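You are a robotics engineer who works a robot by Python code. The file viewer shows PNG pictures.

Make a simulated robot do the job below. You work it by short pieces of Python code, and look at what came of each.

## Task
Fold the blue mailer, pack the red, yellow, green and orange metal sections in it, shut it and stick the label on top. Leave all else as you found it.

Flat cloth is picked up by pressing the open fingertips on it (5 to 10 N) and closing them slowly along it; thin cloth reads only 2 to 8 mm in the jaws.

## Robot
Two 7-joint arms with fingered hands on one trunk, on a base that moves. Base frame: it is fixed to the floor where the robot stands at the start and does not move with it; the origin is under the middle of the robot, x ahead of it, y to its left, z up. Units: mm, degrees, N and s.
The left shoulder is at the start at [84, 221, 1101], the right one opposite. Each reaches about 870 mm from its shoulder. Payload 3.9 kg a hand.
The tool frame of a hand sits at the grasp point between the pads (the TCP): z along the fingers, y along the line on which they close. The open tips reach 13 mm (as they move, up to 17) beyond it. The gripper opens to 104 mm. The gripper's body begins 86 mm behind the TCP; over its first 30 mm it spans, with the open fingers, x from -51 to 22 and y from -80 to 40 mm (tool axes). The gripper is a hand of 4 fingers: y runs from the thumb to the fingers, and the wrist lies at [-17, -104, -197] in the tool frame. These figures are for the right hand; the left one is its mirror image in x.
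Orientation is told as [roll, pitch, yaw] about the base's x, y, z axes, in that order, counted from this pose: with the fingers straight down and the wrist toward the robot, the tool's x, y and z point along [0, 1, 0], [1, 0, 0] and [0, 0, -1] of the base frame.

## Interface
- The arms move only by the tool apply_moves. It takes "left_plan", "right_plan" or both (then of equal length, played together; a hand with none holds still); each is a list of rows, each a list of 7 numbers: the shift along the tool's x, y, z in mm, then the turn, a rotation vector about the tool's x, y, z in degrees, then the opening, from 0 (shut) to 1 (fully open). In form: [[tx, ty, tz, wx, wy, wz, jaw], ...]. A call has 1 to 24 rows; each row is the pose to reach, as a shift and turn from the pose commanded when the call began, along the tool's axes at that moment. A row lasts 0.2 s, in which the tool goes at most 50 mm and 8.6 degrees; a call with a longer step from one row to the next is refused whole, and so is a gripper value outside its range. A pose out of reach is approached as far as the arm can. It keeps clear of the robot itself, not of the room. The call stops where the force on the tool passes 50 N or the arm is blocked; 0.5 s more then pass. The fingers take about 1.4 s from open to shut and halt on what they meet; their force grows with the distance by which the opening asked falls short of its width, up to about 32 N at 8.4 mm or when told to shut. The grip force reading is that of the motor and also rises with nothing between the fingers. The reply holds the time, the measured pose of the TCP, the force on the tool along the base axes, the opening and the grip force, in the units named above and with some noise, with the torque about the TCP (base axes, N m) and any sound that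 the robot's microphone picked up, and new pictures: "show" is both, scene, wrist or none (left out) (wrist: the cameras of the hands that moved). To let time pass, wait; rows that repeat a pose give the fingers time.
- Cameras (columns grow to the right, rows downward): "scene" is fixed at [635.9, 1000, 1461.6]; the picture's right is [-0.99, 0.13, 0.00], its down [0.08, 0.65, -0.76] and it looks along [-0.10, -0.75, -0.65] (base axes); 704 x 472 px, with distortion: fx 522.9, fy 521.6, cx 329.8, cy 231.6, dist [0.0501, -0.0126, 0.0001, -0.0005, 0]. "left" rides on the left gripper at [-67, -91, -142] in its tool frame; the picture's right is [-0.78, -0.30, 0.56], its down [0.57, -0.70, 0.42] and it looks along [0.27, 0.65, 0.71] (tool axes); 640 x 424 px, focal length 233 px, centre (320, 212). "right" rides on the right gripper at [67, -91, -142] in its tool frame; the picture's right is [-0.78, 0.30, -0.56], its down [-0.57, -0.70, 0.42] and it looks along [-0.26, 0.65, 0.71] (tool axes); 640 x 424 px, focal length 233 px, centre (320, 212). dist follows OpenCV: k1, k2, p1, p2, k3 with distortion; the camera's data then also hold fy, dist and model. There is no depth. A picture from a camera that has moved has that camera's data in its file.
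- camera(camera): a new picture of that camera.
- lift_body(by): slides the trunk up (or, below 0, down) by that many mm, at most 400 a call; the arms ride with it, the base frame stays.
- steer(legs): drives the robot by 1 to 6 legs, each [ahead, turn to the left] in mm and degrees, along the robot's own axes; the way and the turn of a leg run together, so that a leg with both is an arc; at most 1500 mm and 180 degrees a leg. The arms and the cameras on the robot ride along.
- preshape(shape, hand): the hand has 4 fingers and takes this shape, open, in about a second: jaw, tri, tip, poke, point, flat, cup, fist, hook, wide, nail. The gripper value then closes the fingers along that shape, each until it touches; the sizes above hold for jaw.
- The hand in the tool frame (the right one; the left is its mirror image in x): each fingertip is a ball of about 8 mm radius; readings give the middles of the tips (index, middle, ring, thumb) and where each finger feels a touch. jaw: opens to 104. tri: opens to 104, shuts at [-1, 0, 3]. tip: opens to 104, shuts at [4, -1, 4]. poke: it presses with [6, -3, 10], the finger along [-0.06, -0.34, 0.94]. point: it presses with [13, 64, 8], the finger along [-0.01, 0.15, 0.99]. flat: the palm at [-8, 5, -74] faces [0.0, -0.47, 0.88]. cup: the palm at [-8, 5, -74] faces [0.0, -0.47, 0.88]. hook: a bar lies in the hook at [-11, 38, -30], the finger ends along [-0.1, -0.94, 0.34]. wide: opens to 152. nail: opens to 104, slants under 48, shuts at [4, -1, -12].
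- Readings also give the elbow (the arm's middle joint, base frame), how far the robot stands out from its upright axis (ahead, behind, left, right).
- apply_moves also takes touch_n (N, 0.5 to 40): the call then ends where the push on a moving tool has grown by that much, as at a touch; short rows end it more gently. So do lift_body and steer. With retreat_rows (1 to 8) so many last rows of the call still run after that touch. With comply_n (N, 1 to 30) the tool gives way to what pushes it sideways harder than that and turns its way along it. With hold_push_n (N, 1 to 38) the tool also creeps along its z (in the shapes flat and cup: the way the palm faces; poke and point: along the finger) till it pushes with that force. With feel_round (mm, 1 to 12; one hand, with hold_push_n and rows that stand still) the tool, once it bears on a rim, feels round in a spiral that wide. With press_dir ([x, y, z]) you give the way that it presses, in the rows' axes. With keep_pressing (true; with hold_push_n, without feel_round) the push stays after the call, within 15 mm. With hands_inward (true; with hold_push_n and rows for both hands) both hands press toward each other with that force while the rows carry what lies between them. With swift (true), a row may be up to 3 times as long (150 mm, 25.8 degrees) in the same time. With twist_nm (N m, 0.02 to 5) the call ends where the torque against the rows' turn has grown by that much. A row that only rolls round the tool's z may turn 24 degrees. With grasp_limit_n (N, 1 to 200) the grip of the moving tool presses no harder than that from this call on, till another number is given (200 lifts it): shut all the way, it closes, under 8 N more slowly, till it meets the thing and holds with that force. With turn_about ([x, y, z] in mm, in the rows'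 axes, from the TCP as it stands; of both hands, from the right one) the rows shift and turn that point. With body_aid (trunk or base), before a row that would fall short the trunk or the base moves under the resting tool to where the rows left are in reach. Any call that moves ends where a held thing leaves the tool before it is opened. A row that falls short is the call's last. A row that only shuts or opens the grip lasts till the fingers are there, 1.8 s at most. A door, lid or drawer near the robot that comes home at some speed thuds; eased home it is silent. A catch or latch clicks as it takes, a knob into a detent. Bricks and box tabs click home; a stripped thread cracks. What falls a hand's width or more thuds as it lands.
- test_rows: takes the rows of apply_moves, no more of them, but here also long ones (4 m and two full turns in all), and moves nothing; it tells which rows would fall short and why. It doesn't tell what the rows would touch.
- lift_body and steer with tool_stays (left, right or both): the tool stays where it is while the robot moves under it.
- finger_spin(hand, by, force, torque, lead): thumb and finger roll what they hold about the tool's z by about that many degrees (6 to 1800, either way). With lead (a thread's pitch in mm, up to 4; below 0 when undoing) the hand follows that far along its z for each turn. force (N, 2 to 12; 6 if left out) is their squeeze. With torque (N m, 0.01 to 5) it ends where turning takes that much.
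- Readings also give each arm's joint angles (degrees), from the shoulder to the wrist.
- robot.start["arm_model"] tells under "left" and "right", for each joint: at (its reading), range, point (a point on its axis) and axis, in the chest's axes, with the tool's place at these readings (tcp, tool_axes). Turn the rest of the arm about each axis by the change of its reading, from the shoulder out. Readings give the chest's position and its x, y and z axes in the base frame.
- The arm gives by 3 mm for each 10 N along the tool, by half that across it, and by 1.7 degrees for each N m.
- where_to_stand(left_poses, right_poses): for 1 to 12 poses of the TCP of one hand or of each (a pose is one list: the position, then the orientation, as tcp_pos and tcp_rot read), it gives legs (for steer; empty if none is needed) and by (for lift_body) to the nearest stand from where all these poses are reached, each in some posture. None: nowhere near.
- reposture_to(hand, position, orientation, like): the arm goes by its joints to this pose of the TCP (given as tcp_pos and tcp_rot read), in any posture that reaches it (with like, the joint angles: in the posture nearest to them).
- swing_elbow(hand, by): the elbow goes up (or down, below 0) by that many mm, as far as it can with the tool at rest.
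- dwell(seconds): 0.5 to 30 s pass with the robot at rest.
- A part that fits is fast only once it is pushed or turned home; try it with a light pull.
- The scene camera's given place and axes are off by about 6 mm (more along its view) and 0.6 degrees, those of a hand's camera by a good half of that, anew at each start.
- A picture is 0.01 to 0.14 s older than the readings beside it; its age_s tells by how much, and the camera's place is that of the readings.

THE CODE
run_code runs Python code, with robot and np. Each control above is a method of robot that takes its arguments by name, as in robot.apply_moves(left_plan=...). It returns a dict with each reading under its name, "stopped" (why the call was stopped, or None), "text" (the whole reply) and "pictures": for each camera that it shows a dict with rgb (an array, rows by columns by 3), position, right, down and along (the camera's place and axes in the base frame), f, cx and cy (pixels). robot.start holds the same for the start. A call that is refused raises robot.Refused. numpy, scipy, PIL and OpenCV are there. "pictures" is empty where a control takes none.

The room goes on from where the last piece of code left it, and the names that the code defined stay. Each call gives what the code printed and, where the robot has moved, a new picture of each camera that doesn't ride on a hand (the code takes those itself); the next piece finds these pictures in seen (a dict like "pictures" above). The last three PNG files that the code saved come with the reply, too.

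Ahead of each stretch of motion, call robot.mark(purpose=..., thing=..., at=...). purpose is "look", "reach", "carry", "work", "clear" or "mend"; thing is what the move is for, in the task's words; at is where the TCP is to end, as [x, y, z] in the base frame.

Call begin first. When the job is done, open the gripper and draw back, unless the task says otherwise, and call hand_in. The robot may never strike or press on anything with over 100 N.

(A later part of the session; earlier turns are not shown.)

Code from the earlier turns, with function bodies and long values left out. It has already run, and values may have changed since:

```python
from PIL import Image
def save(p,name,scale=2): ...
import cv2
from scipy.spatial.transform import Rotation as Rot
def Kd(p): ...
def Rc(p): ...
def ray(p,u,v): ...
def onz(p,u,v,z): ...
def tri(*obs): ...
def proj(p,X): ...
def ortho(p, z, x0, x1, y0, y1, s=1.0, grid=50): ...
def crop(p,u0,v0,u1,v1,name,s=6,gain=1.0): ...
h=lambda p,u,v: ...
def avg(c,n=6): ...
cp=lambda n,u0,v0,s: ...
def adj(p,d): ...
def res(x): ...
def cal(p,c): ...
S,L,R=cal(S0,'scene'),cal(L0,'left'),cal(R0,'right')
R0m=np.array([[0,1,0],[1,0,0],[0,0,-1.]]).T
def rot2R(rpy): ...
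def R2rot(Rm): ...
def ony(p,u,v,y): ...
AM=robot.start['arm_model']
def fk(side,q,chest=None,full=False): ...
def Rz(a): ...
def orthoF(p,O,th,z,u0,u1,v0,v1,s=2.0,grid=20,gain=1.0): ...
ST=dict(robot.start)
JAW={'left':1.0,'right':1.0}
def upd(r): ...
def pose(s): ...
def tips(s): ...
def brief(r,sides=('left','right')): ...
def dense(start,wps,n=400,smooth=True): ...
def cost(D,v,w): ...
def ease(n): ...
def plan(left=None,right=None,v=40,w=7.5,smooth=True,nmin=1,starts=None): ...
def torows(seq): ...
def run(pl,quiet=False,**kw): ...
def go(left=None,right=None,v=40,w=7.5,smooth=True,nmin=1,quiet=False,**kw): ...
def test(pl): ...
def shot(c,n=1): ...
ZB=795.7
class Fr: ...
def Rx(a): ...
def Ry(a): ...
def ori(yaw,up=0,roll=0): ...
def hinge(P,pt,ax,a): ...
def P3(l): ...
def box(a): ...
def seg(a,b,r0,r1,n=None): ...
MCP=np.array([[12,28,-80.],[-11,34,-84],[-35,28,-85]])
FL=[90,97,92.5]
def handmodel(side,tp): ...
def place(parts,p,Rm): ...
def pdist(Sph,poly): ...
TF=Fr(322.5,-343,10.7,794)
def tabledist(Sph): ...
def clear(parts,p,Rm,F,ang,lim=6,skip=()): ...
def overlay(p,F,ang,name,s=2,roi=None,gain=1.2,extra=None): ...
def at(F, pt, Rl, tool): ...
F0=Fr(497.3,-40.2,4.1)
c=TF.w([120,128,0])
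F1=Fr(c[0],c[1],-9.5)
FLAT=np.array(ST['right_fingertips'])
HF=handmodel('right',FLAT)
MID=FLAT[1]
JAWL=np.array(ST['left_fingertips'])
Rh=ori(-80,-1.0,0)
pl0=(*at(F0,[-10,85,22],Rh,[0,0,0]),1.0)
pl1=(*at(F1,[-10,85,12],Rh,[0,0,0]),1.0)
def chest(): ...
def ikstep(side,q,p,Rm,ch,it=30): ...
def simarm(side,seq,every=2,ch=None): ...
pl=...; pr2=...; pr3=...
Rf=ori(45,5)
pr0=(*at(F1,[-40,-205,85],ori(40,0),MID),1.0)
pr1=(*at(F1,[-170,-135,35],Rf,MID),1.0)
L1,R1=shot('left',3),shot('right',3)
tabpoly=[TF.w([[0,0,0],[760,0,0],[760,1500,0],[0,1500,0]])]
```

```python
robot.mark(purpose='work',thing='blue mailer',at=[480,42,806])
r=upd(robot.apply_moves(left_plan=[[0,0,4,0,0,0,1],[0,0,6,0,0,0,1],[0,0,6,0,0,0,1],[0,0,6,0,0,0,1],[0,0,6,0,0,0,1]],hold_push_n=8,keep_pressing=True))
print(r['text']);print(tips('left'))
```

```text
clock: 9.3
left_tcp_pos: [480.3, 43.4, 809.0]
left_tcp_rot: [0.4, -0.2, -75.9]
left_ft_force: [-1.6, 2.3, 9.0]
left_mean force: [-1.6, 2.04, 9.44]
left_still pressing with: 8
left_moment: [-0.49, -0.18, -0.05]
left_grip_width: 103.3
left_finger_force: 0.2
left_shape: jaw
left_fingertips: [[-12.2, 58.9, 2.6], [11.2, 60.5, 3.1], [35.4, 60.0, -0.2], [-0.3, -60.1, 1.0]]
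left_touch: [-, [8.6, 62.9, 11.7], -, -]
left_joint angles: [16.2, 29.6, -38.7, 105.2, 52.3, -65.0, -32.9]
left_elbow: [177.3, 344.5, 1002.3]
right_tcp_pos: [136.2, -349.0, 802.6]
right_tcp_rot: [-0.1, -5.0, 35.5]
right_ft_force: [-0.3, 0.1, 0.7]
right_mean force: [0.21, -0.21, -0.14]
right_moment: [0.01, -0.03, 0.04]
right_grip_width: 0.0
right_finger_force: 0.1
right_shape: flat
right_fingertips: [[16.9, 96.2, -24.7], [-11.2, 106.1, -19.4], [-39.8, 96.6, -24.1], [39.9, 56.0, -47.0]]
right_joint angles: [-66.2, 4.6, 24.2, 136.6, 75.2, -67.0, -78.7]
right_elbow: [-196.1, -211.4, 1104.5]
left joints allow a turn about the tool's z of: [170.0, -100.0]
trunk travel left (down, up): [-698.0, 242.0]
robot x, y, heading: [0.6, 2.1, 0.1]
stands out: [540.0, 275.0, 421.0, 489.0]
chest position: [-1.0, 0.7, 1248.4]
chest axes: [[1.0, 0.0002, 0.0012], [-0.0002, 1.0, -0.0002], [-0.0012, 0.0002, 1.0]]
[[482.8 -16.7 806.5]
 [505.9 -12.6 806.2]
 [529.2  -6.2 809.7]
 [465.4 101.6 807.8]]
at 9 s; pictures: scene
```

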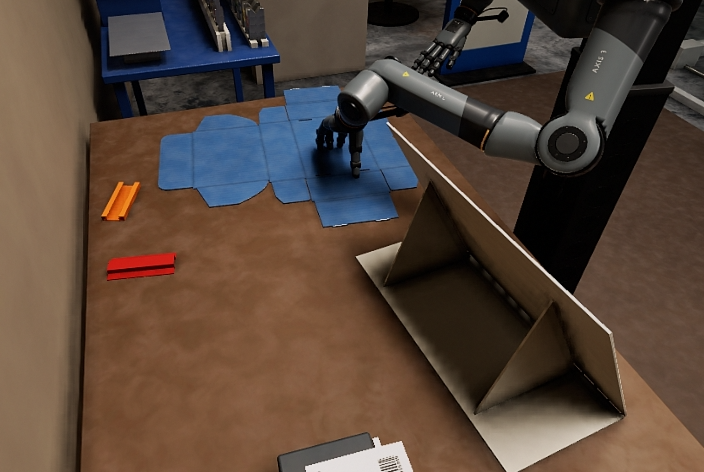

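```python
ZB=797.3;F0.o[2]=ZB;F1.o[2]=ZB;TF.o[2]=795.5
p0=pose('left')[0];Rcmd=pl0[1]
Rt=Rcmd@Rx(-1.9)
p1=F1.w(F0.l(p0));R1_=F1.R@F0.R.T@Rt
robot.mark(purpose='carry',thing='blue mailer',at=p1.round().tolist())
pl=plan(left=[(p1,R1_,1)],v=18,starts={'left':(p0,Rt,1)})
pl['left']=[(p0,Rcmd,1),(p0,Rt,1),(p0,Rt,1)]+pl['left'][1:]+[pl['left'][-1]]
r=run(pl,hold_push_n=8,keep_pressing=True)
L1,R1,S1=shot('left',3),shot('right',3),shot('scene',3)
tabpoly=[TF.w([[0,0,0],[760,0,0],[760,1500,0],[0,1500,0]])]
overlay(L1,F1,{},'a.png',extra=tabpoly);overlay(R1,F1,{},'b.png',extra=tabpoly);overlay(S1,F1,{},'c.png',s=4,roi=(160,20,460,220),extra=tabpoly)
```

```text
t 12.4 stopped: None
  left [420.6, -109.8, 807.5] [0.3, -1.8, -88.9] F [1.6, 2.8, 8.1] M [-0.28, -0.09, 0.06] w 103.3 gf 0.0 elb [206.6, 268.6, 992.5] q [22.8, 15.4, -53.0, 99.4, 46.0, -64.6, -30.5]
  * left_still pressing with : 8
  * left_touch : [None, [9.9, 62.7, 13.0], None, [0.2, -60.3, 8.8]]
  * left joints allow a turn about the tool's z of : [170.0, -70.0]
at 12 s; pictures: scene, a.png, b.png, c.png
```

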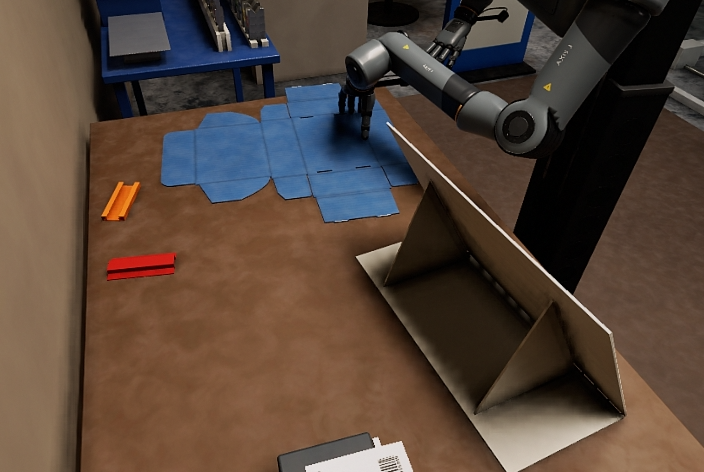

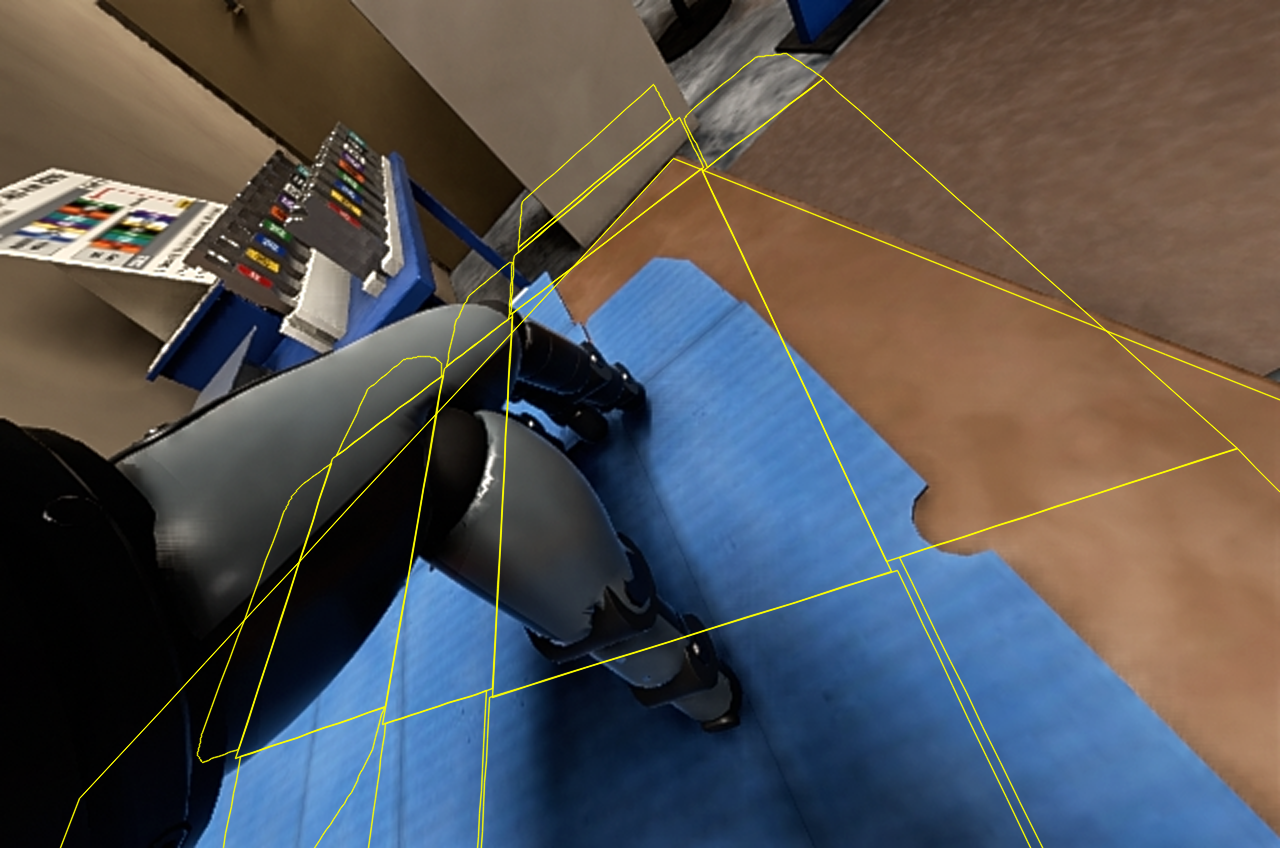

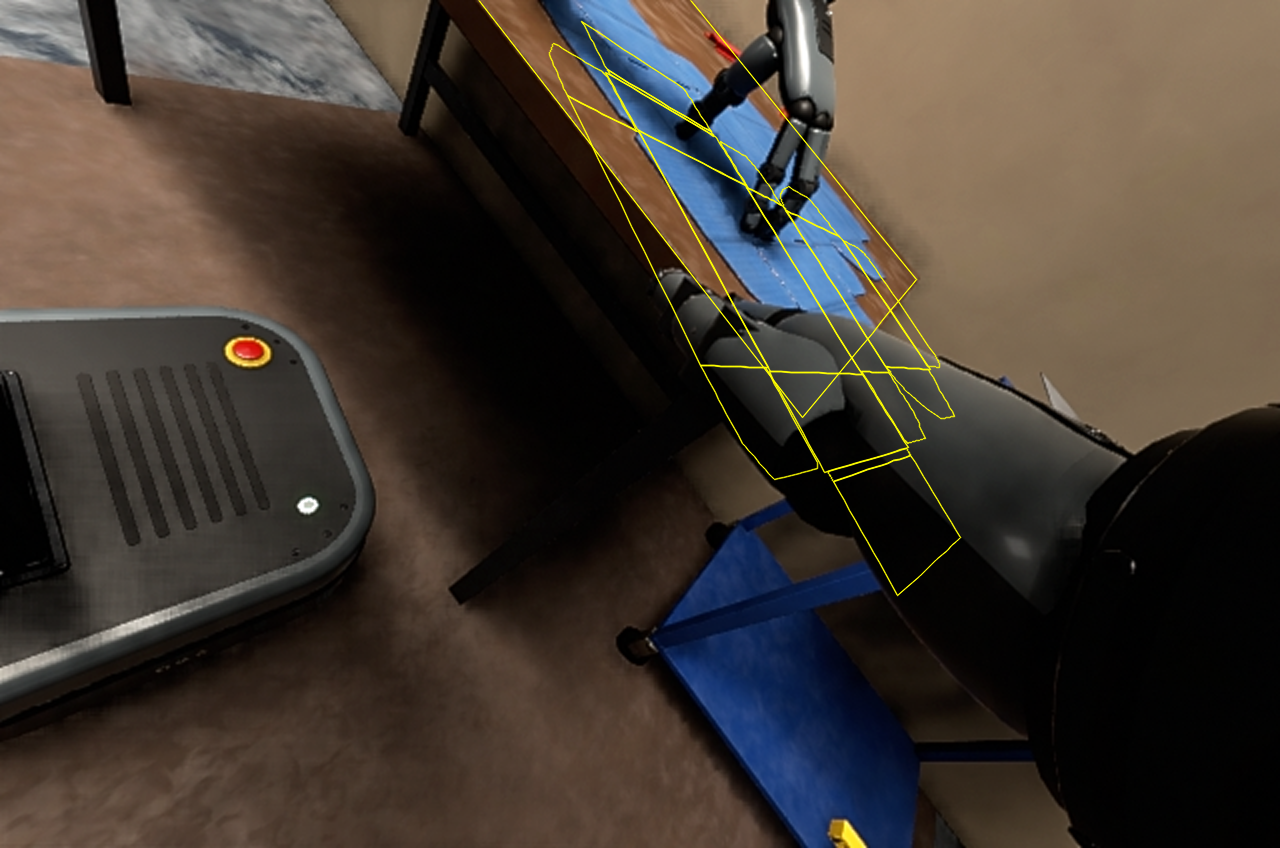

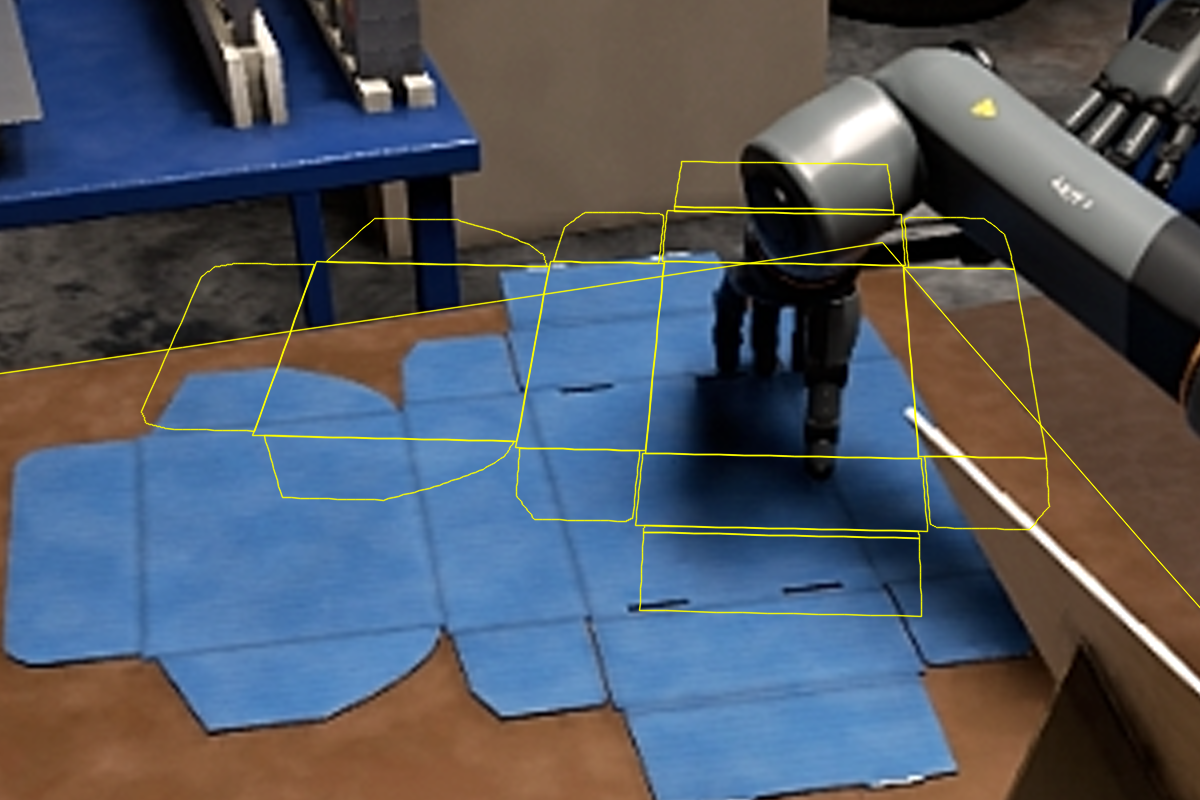

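```python
from scipy.ndimage import map_coordinates,gaussian_filter
from scipy.optimize import minimize
def bluemap(p):
    im=p['rgb'].astype(float);return gaussian_filter((im[...,2]-im[...,0])/(im.sum(2)+30),0.7)
def fitflat(pics,F,panels,ang={}):
    # outline fit: blue inside, not blue outside
    B=box(ang);pts=[];allp=list(B.values())
    for k in panels:
        poly=B[k];c=poly.mean(0)
        for a,b in zip(poly,np.roll(poly,-1,0)):
            e=b-a;Ln=np.linalg.norm(e);n=np.cross(e,[0,0,1])/Ln
            if n@((a+b)/2-c)<0:n=-n
            for t in np.arange(3,Ln-2,5):
                q=a+e*t/Ln
                if all(pdist(np.r_[q+n*6,0][None],pp)[0]>2 for pp in allp): pts.append((q,n))
    Q=np.array([a for a,b in pts]);N=np.array([b for a,b in pts]);maps=[bluemap(p) for p in pics]
    def sc(x,d):
        G=Fr(x[0],x[1],x[2]/3);s=0
        for p,m in zip(pics,maps):
            f=lambda X:map_coordinates(m,proj(p,G.w(X))[:,::-1].T,order=1,mode='constant',cval=0)
            s+=np.clip(f(Q-N*d)-f(Q+N*d),0,1).sum()
        return -s
    x=np.array([F.o[0],F.o[1],F.th*3])
    for d in(16,8,4,2,1.2): x=minimize(sc,x,args=(d,),method='Nelder-Mead',options=dict(initial_simplex=x+np.r_[np.zeros((1,3)),np.eye(3)*d],xatol=.05,fatol=.01)).x
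    return Fr(x[0],x[1],x[2]/3)
ALL=list(box({}))
Fa=fitflat([S1],Fr(490,-50,4),ALL);Fb=fitflat([L1],Fa,ALL);print(Fa,Fb,fitflat([S],F0,ALL),fitflat([L],F0,ALL),fitflat([R],F0,ALL))
overlay(L1,Fb,{},'a.png',extra=tabpoly)
print([TF.l(onz(L1,u/2,v/2,795.5)) for u,v in[(673,158),(1000,280),(1275,378),(600,240)]])
```

```text
Fr(492.2,-48.8,3.96,797.3) Fr(490.6,-53.8,4.51,797.3) Fr(496.7,-36.1,3.91,797.3) Fr(497.2,-39.7,4.11,797.3) Fr(496.7,-40.5,4.16,797.3)
[array([0.1, 0.1, 0. ]), array([ -2.3, 226.9,   0. ]), array([ -4. , 290.3,   0. ]), array([71.3,  3.7,  0. ])]
at 12 s; pictures: a.png
```

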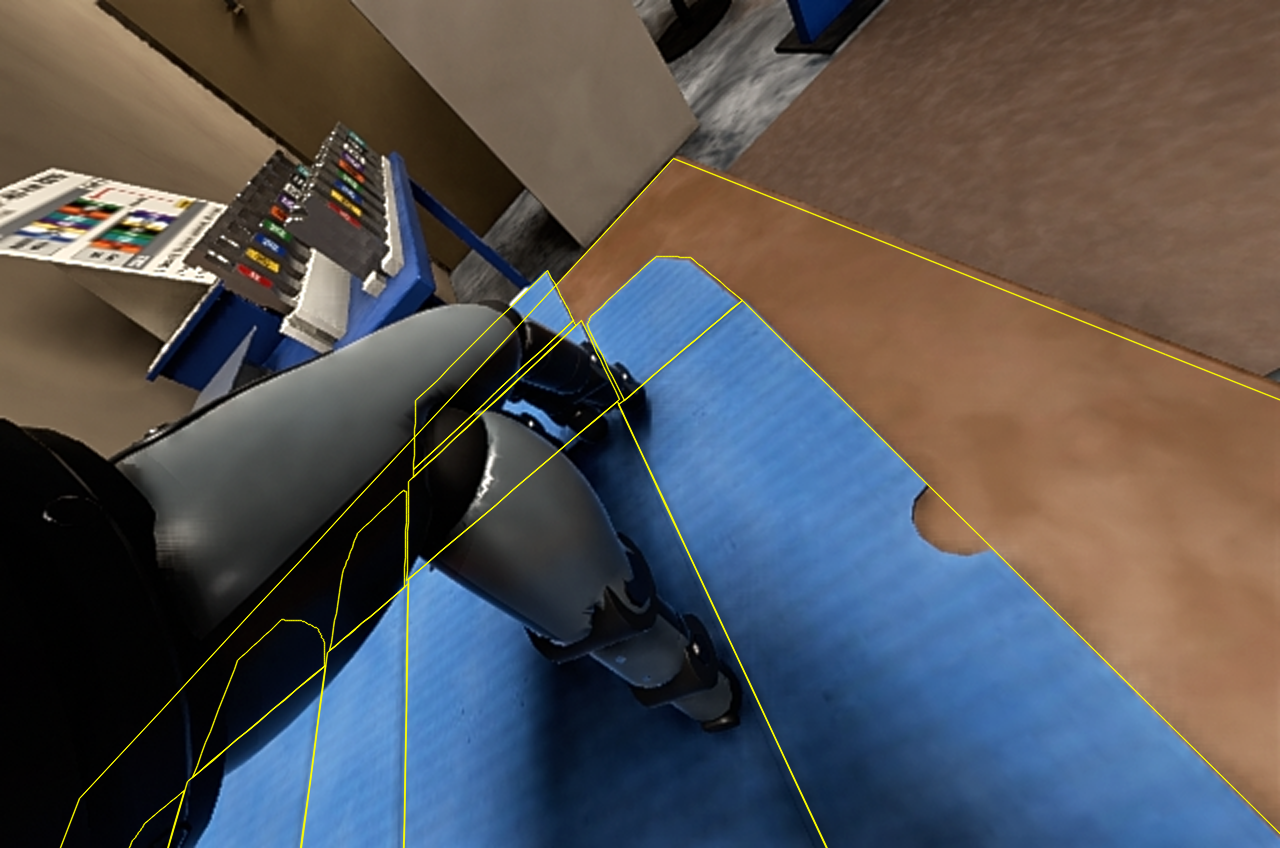

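```python
Fc=Fr(491.3,-53.2,4.25)
Rh=ori(-83,0,0)
p,Rm=pose('left')
h1=(*at(Fc,[-10,103,24],Rh,[0,0,0]),1.0)
robot.mark(purpose='mend',thing='blue mailer',at=h1[0].round().tolist())
r=go(left=[(p+[3,8,16],Rm,1),(h1[0]+[-10,-40,6],h1[1],1),h1],v=45)
r=upd(robot.preshape(shape='wide',hand='left'));print(r['left_fingertips'],r['left_grip_width']);print(Fc.l(tips('left')))
save(shot('left'),'a.png');crop(shot('right'),300,0,460,110,'b.png',8,1.6)
```

```text
t 13.9 stopped: None
  left [472.6, 51.3, 821.3] [-0.4, 0.6, -79.5] F [0.3, 0.9, 0.0] M [0.01, -0.04, -0.01] w 100.9 gf 0.1 elb [183.3, 354.8, 1009.9] q [17.4, 32.3, -38.6, 107.4, 56.6, -67.8, -34.7]
  * left joints allow a turn about the tool's z of : [170.0, -110.0]
[[-15.2, 82.3, -14.3], [10.6, 81.9, -12.1], [36.9, 80.7, -12.4], [0.8, -83.1, -13.7]] 150.0
[[-16.4  21.8  35.5]
 [  9.2  25.1  33.1]
 [ 35.2  29.1  33.3]
 [-18.5 188.   36.8]]
at 15 s; pictures: scene, a.png, b.png
```

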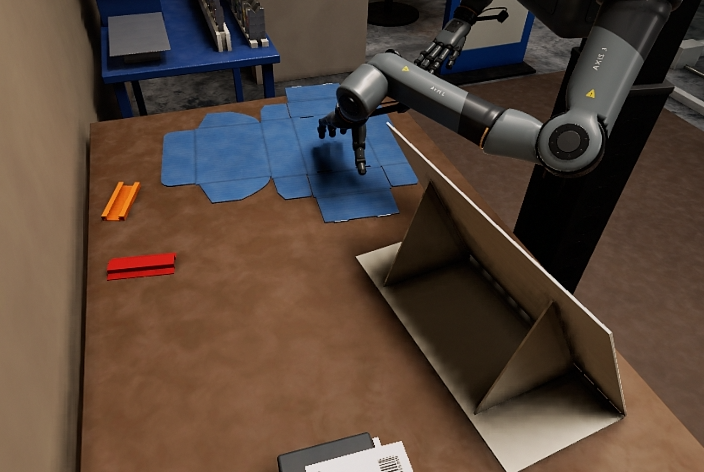

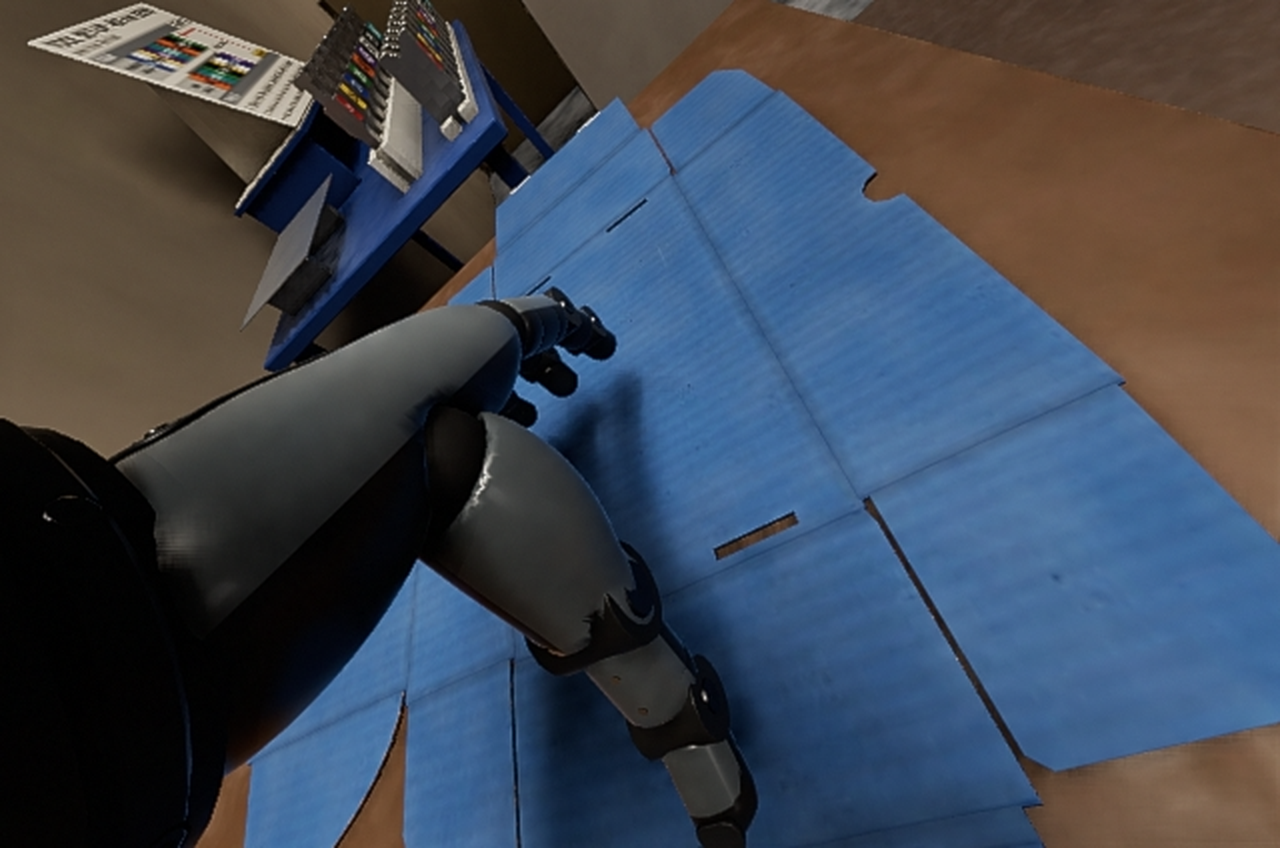

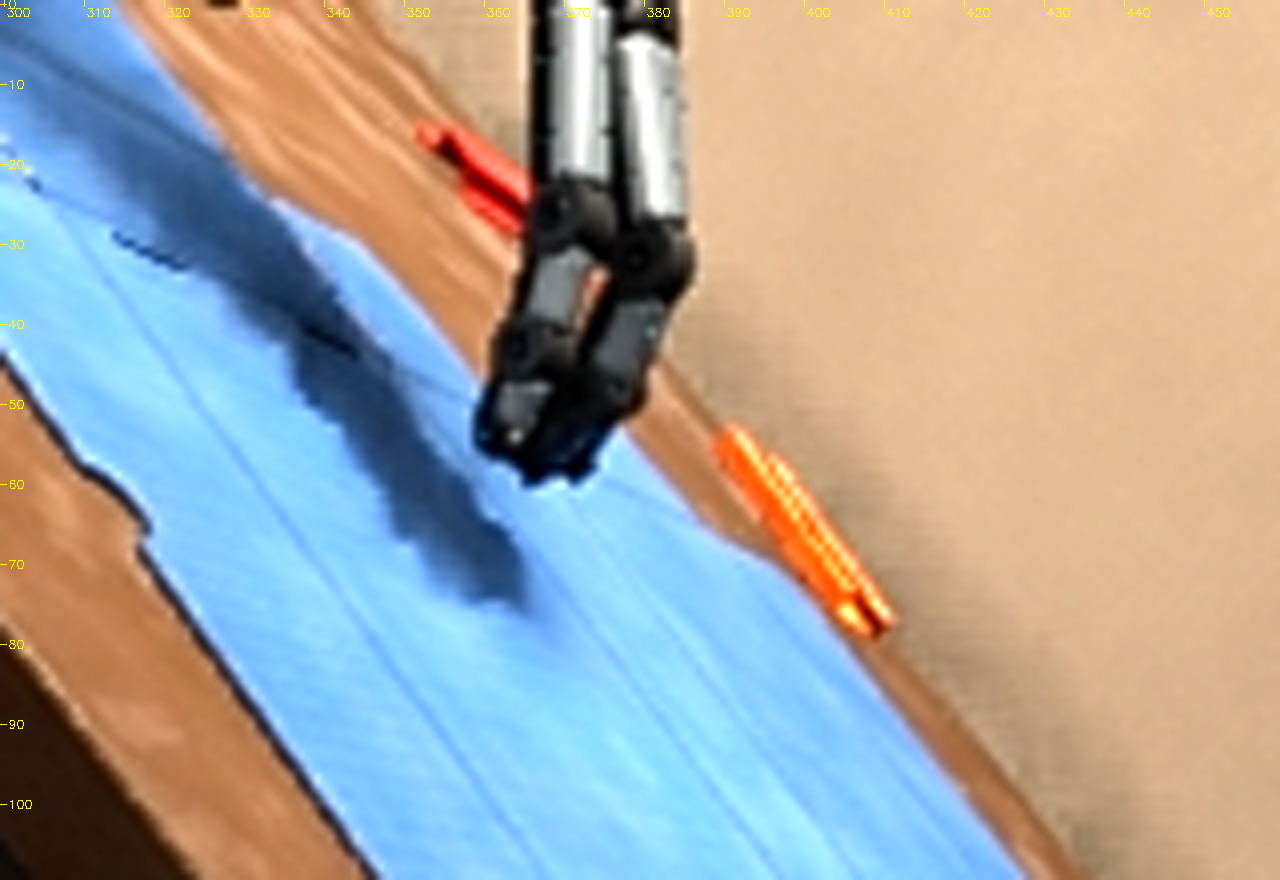

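```python
R1=shot('right',5);L1=shot('left',5)
def oplane(p,o,ex,ey,w,hh,s=6,gain=2.0,marks=None):
    xs=np.arange(-w,w,1/s);ys=np.arange(-hh,hh,1/s);X,Y=np.meshgrid(xs,ys)
    uv=proj(p,o+X.reshape(-1,1)*ex+Y.reshape(-1,1)*ey).astype(np.float32)
    im=cv2.remap(p['rgb'],uv[:,0].reshape(X.shape),uv[:,1].reshape(X.shape),cv2.INTER_CUBIC)
    im=np.ascontiguousarray((255*np.clip(im/255.*gain,0,1)**.7).astype(np.uint8))
    for m in marks if marks is not None else []:
        c=(int(((m[:3]-o)@ex+w)*s),int(((m[:3]-o)@ey+hh)*s));cv2.circle(im,c,int(m[3]*s),(255,255,0),1)
    return im
p,Rm=pose('left');tp=tips('left')
o=p+Rm@[-14,50,-45]
Image.fromarray(oplane(R1,o,Rm[:,1],Rm[:,2],70,60,marks=[np.r_[tp[0],8]])).save('a.png')
Image.fromarray(oplane(L1,o,Rm[:,1],Rm[:,2],70,60,marks=[np.r_[tp[0],8]])).save('b.png')
o=p+Rm@[0,-65,-40]
Image.fromarray(oplane(L1,o,Rm[:,1],Rm[:,2],50,50,marks=[np.r_[tp[3],8]])).save('c.png')
```

```text
at 15 s; pictures: a.png, b.png, c.png
```

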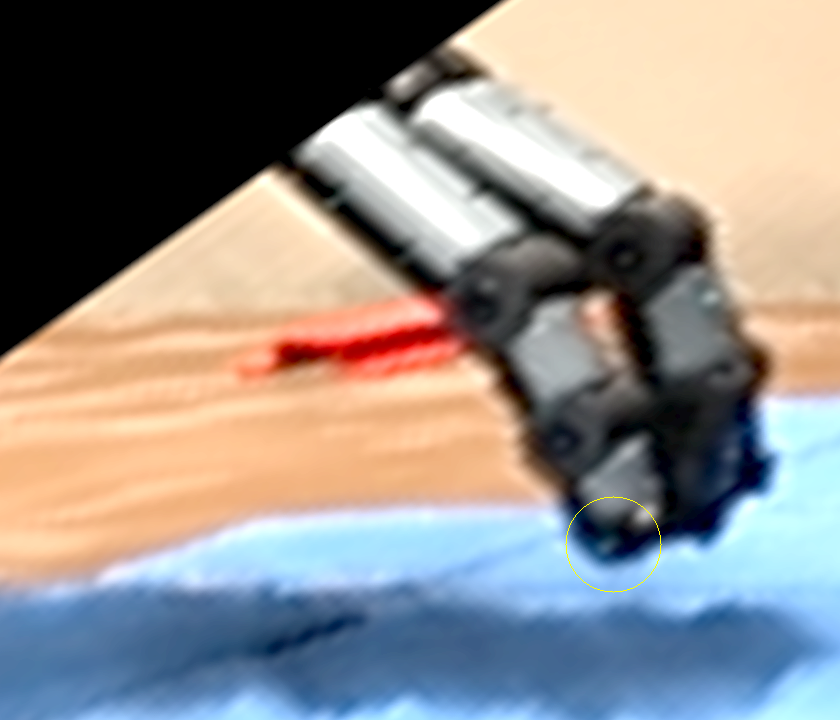

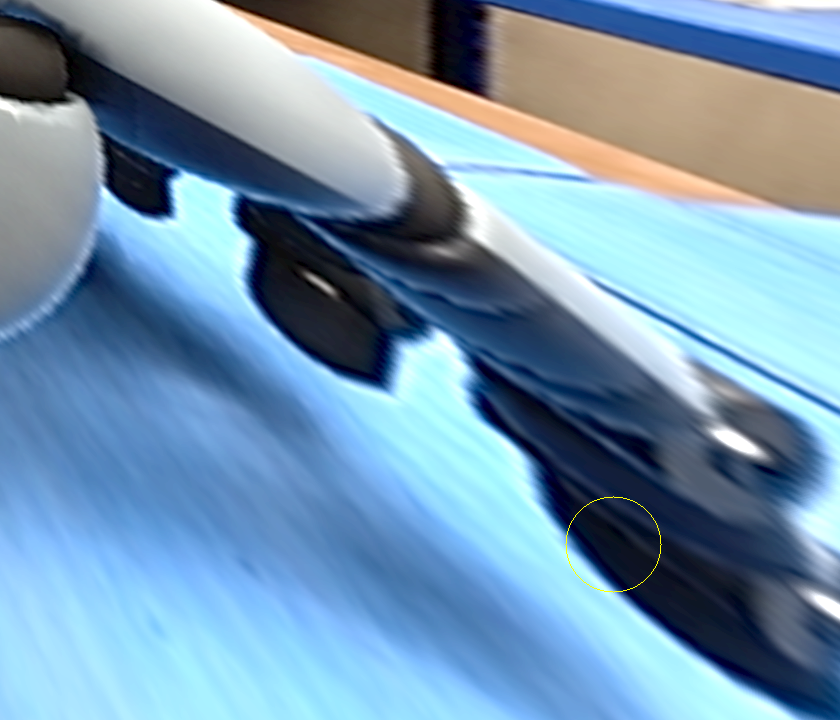

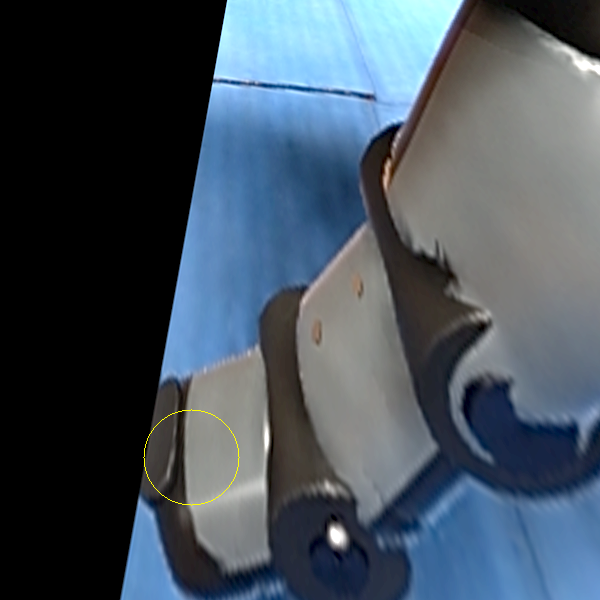

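```python
WIDEL=np.array(ST['left_fingertips'])
Rh=ori(-86,0.4,9)
print((WIDEL@Rh.T))
mid=(WIDEL[0]+WIDEL[3])/2
h2=(*at(Fc,[-12,105,12],Rh,mid),1.0)
robot.mark(purpose='reach',thing='blue mailer',at=h2[0].round().tolist())
r=go(left=[h2],v=15,w=5,quiet=True)
r=upd(robot.apply_moves(left_plan=[[0,0,1,0,0,0,1],[0,0,2,0,0,0,1],[0,0,2,0,0,0,1],[0,0,2,0,0,0,1]],hold_push_n=6,keep_pressing=True,press_dir=(h2[1].T@[0,0,-1]).tolist()))
brief(r,['left']);print(r['left_fingertips']);print(Fc.l(tips('left')))
```

```text
[[-11.5 -83.2  12.3]
 [ 14.3 -81.   14.2]
 [ 40.  -78.   18.6]
 [ -7.2  82.9  13.1]]
t 16.9 stopped: None
  left [480.9, 49.2, 790.4] [9.0, -0.4, -81.6] F [-0.7, 1.7, 4.9] M [-0.14, 0.07, -0.04] w 151.7 gf 0.1 elb [167.6, 353.8, 1003.9] q [14.3, 32.1, -41.8, 106.0, 49.1, -58.2, -40.7]
  * left_mean force : [-0.06, 0.43, 3.48]
  * left_still pressing with : 6
  * left_touch : [[-16.1, 82.6, -9.9], None, None, [-1.6, -83.5, -8.6]]
  * right_mean force : [0.09, 0.19, -0.17]
  * left joints allow a turn about the tool's z of : [220.0, -70.0]
[[-14.6, 83.0, -14.9], [11.7, 84.4, -13.0], [36.8, 84.2, -15.8], [0.3, -83.9, -14.7]]
[[-13.5  19.    6.1]
 [ 12.8  19.5   8.4]
 [ 37.1  21.5  15. ]
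 [-10.9 186.5   7.1]]
at 17 s; pictures: scene
```

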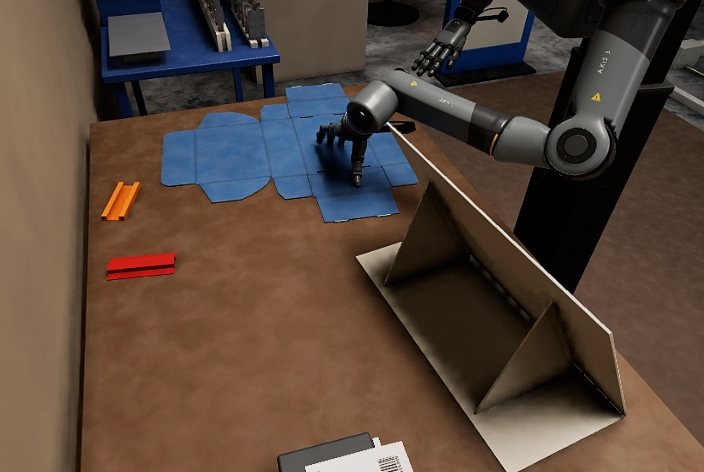

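```python
ZB=797.8
for F in(F0,F1,Fc):F.o[2]=ZB
TF=Fr(322.5,-342,10.9,796.0)
tabpoly=[TF.w([[0,0,0],[760,0,0],[760,1500,0],[0,1500,0]])]
c=TF.w([120,128,0]);F1=Fr(c[0],c[1],-9.3)
def slide(side,Fa,Fb,Rcmd,frac=1.0,push=6,v=18):
    p0=pose(side)[0]
    G=Fr(*(Fa.o[:2]+(Fb.o[:2]-Fa.o[:2])*frac),Fa.th+(Fb.th-Fa.th)*frac)
    p1=G.w(Fa.l(p0));Rn=G.R@Fa.R.T@Rcmd
    pl=plan(**{side:[(p1,Rn,JAW[side])]},v=v,w=4,starts={side:(p0,Rcmd,JAW[side])})
    r=run(pl,hold_push_n=push,keep_pressing=True,press_dir=(Rcmd.T@[0,0,-1]).tolist())
    return G,Rn
robot.mark(purpose='carry',thing='blue mailer',at=F1.w(Fc.l(pose('left')[0])).round().tolist())
G,RcmdL=slide('left',Fc,F1,h2[1],0.3)
L1=shot('left',2);Gm=fitflat([L1],G,ALL);print(G,Gm)
if np.linalg.norm(G.o-Gm.o)<12:
    G,RcmdL=slide('left',Gm,F1,RcmdL)
    L1=shot('left',3);Gm=fitflat([L1],G,ALL);print(G,Gm)
R1,S1=shot('right',3),shot('scene',3)
overlay(L1,Gm,{},'a.png',extra=tabpoly);overlay(R1,Gm,{},'b.png',extra=tabpoly);overlay(S1,Gm,{},'c.png',s=4,roi=(160,20,460,220),extra=tabpoly)
```

```text
t 18.0 stopped: None
  left [468.4, 8.0, 790.1] [9.1, -0.3, -85.5] F [2.1, 1.4, 7.4] M [-0.21, 0.06, 0.1] w 151.6 gf 0.0 elb [177.0, 338.9, 996.8] q [16.2, 28.7, -45.9, 105.4, 46.8, -59.0, -40.0]
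  * left_still pressing with : 6
  * left_touch : [[-16.3, 82.9, -9.2], None, None, [-1.3, -84.2, -8.1]]
  * left joints allow a turn about the tool's z of : [200.0, -70.0]
Fr(468.7,-95.3,0.18,797.8) Fr(479.5,-85.9,4.36,797.8)
at 18 s; pictures: scene, a.png, b.png, c.png
```

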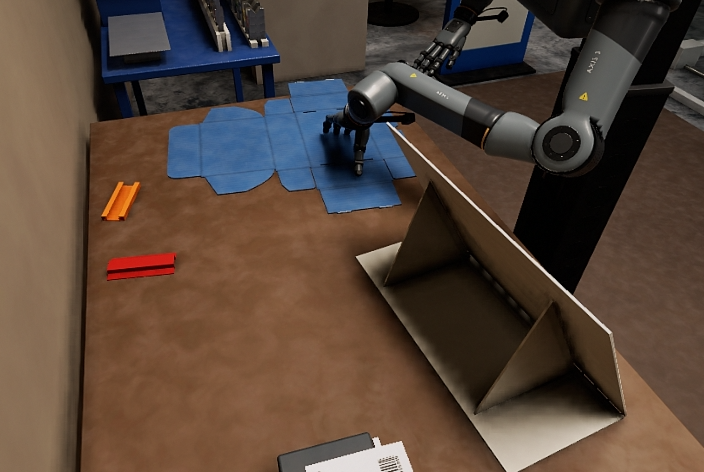

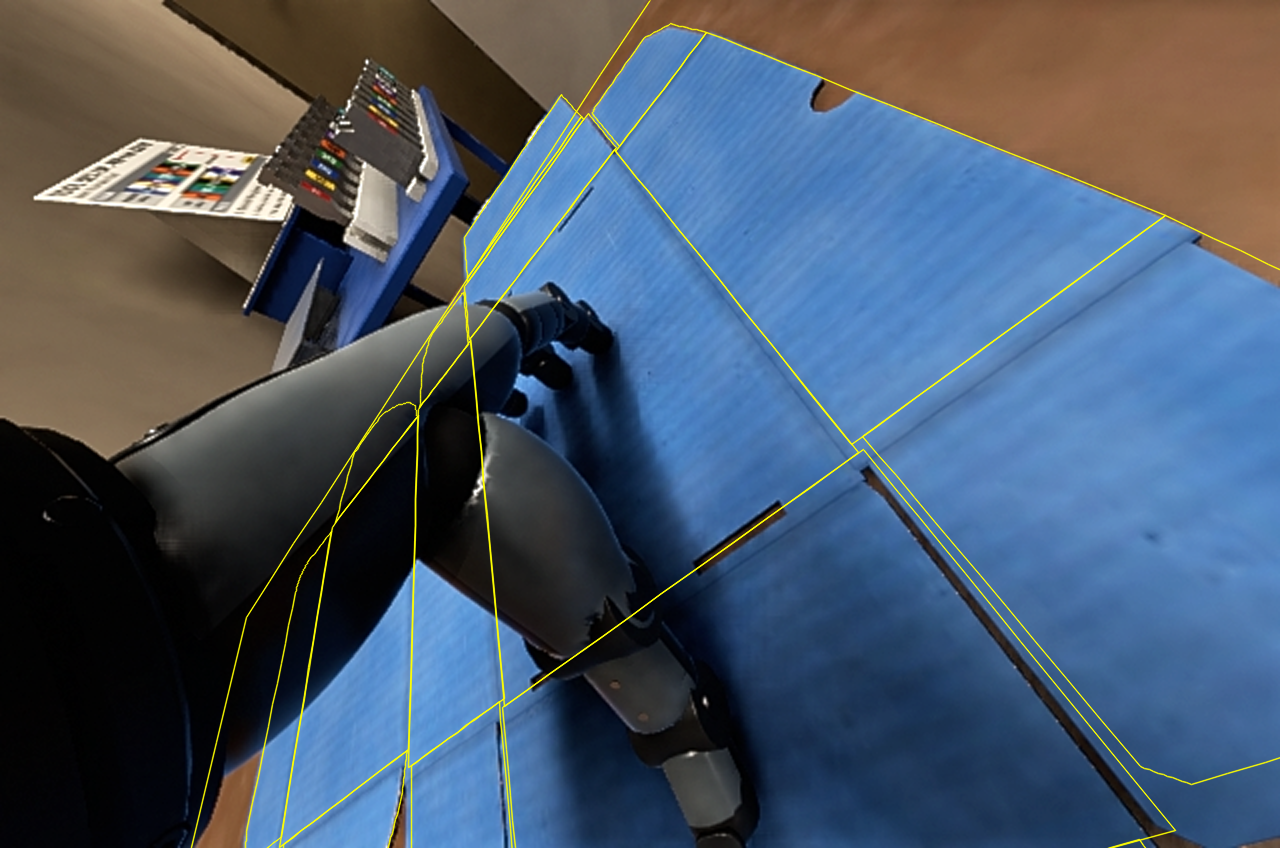

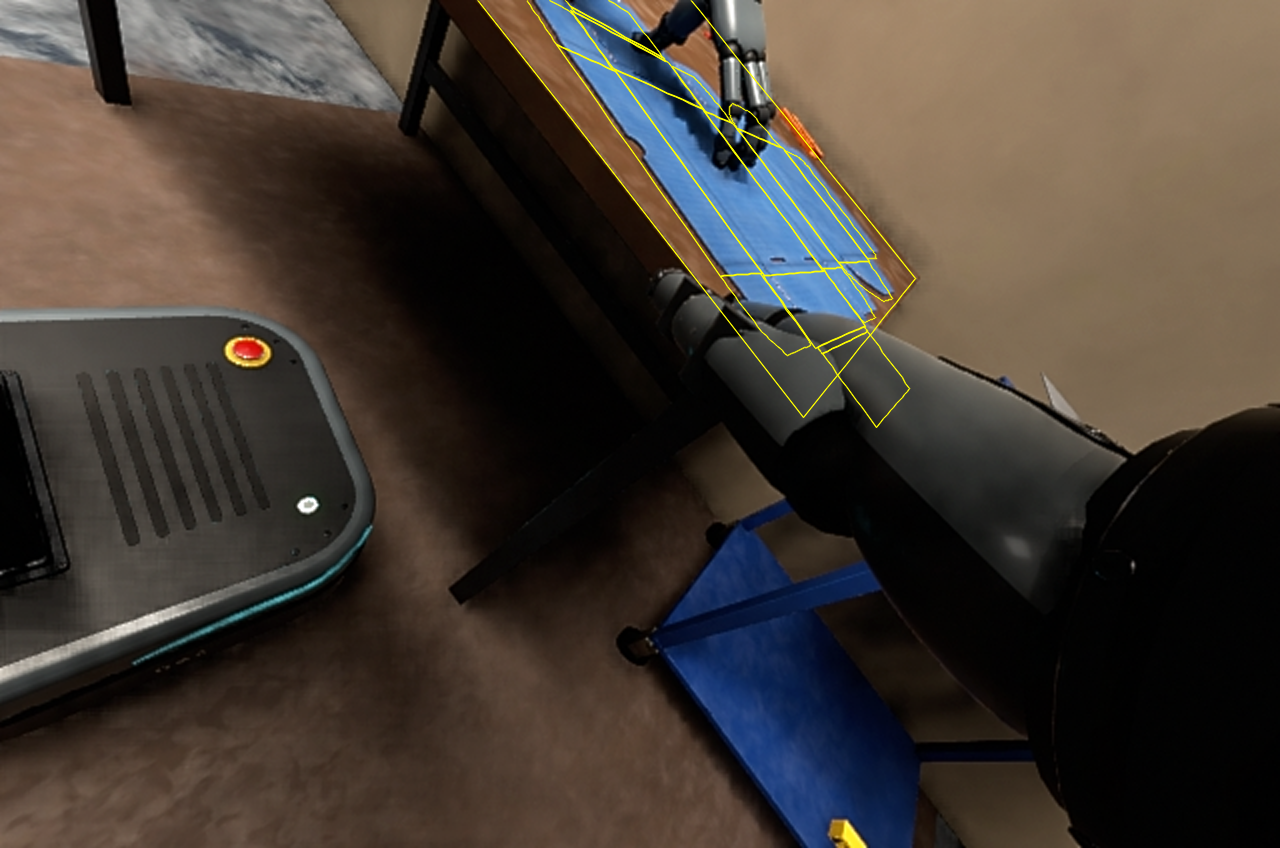

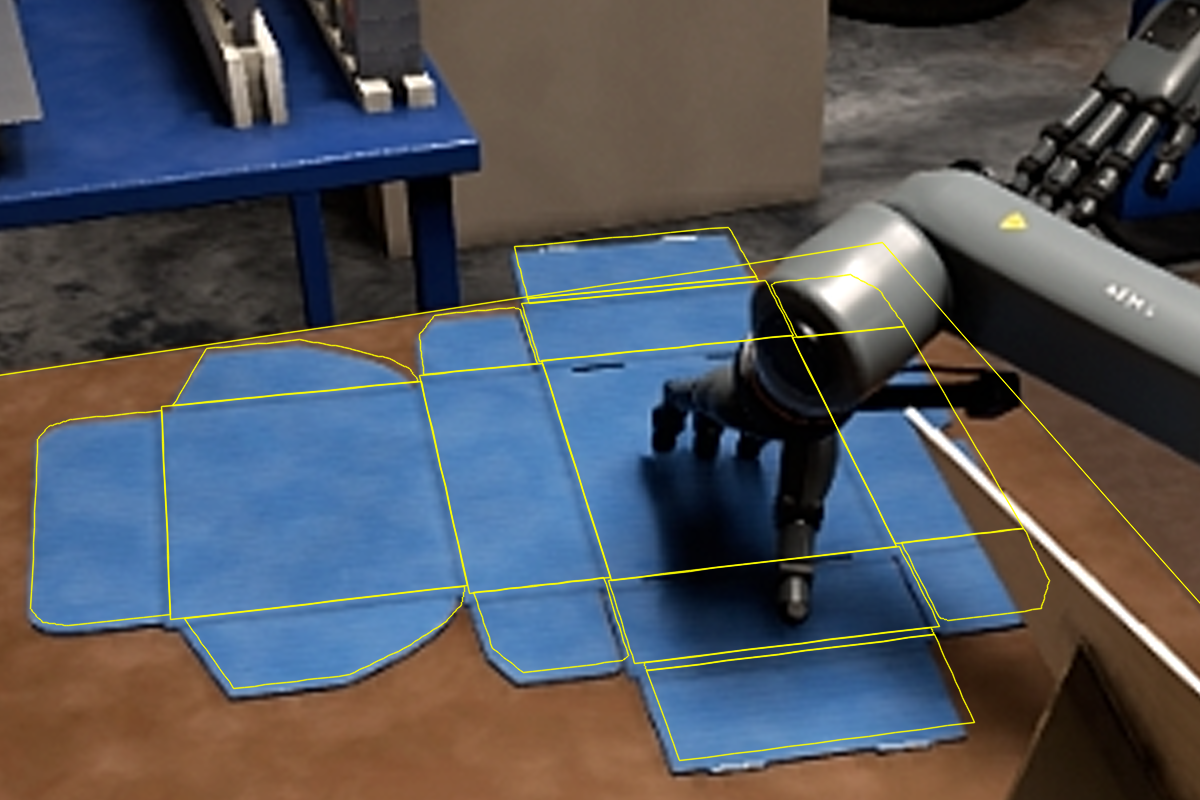

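```python
def darkmap(p):
    g=p['rgb'].astype(float).sum(2);return np.clip((gaussian_filter(g,3)-gaussian_filter(g,.7))/(gaussian_filter(g,3)+20),-.05,.15)
CRE=[((-81.5,-121),(-81.5,121)),((81.5,-121),(81.5,121)),((159.5,-114),(159.5,114)),((319,-109),(319,109))]
for s in(1,-1): CRE+=[((-81,s*124.5),(81,s*124.5)),((-157,s*121.5),(-85,s*121.5)),((157,s*121.5),(85,s*121.5)),((-78,s*202.5),(78,s*202.5)),((-78,s*209.5),(78,s*209.5)),((-84,s*125),(-84,s*195)),((84,s*125),(84,s*195)),((-60,s*117.7),(-27,s*117.7)),((60,s*117.7),(27,s*117.7))]
def fitcre(pics,F,cre=None,rng=8):
    Q=np.concatenate([np.linspace([*a,0],[*b,0],int(np.hypot(a[0]-b[0],a[1]-b[1])/3)) for a,b in cre or CRE])
    maps=[darkmap(p)*(gaussian_filter(bluemap(p),4)>.12) for p in pics]
    def sc(x):
        G=Fr(x[0],x[1],x[2]/3);return -sum(map_coordinates(m,proj(p,G.w(Q))[:,::-1].T,order=1,mode='constant').sum() for p,m in zip(pics,maps))
    x0=np.array([F.o[0],F.o[1],F.th*3]);g=np.arange(-rng,rng+.1,1.5)
    x=min((x0+[a,b,c] for a in g for b in g for c in np.arange(-4.5,4.6,1.5)),key=sc)
    x=minimize(sc,x,method='Nelder-Mead',options=dict(initial_simplex=x+np.r_[np.zeros((1,3)),np.eye(3)],xatol=.05,fatol=.001)).x
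    return Fr(x[0],x[1],x[2]/3)
Gm=fitcre([L1],Gm);print(Gm,fitcre([S1],Gm))
G,RcmdL=slide('left',Gm,F1,RcmdL,0.35,push=17,v=9)
L1=shot('left',2);S1=shot('scene',2);Gs=fitflat([S1],G,ALL);Gm=fitcre([L1],fitflat([L1],Gs,ALL));print(G,Gs,Gm,Gm.l(tips('left')))
overlay(L1,Gm,{},'a.png',extra=tabpoly)
```

```text
Fr(482.1,-84.2,4.12,797.8) Fr(482.4,-75.2,3.92,797.8)
t 19.7 stopped: None
  left [452.7, -30.0, 789.9] [9.2, -0.5, -90.1] F [2.4, 4.7, 16.7] M [-0.25, 0.19, 0.08] w 151.9 gf 0.0 elb [186.5, 321.5, 993.5] q [18.3, 25.4, -49.5, 103.9, 46.1, -59.5, -40.8]
  * left_still pressing with : 17
  * left_touch : [[-17.9, 86.2, -10.6], None, None, [-1.5, -84.6, -9.5]]
  * left joints allow a turn about the tool's z of : [200.0, -70.0]
Fr(459.0,-122.5,-0.58,797.8) Fr(472.9,-95.5,3.03,797.8) Fr(473.3,-98.9,3.39,797.8) [[-38.3 -11.7   5.2]
 [-12.7 -14.6   8. ]
 [ 12.1 -15.9  14.3]
 [-13.2 155.2   6.1]]
at 20 s; pictures: scene, a.png
```

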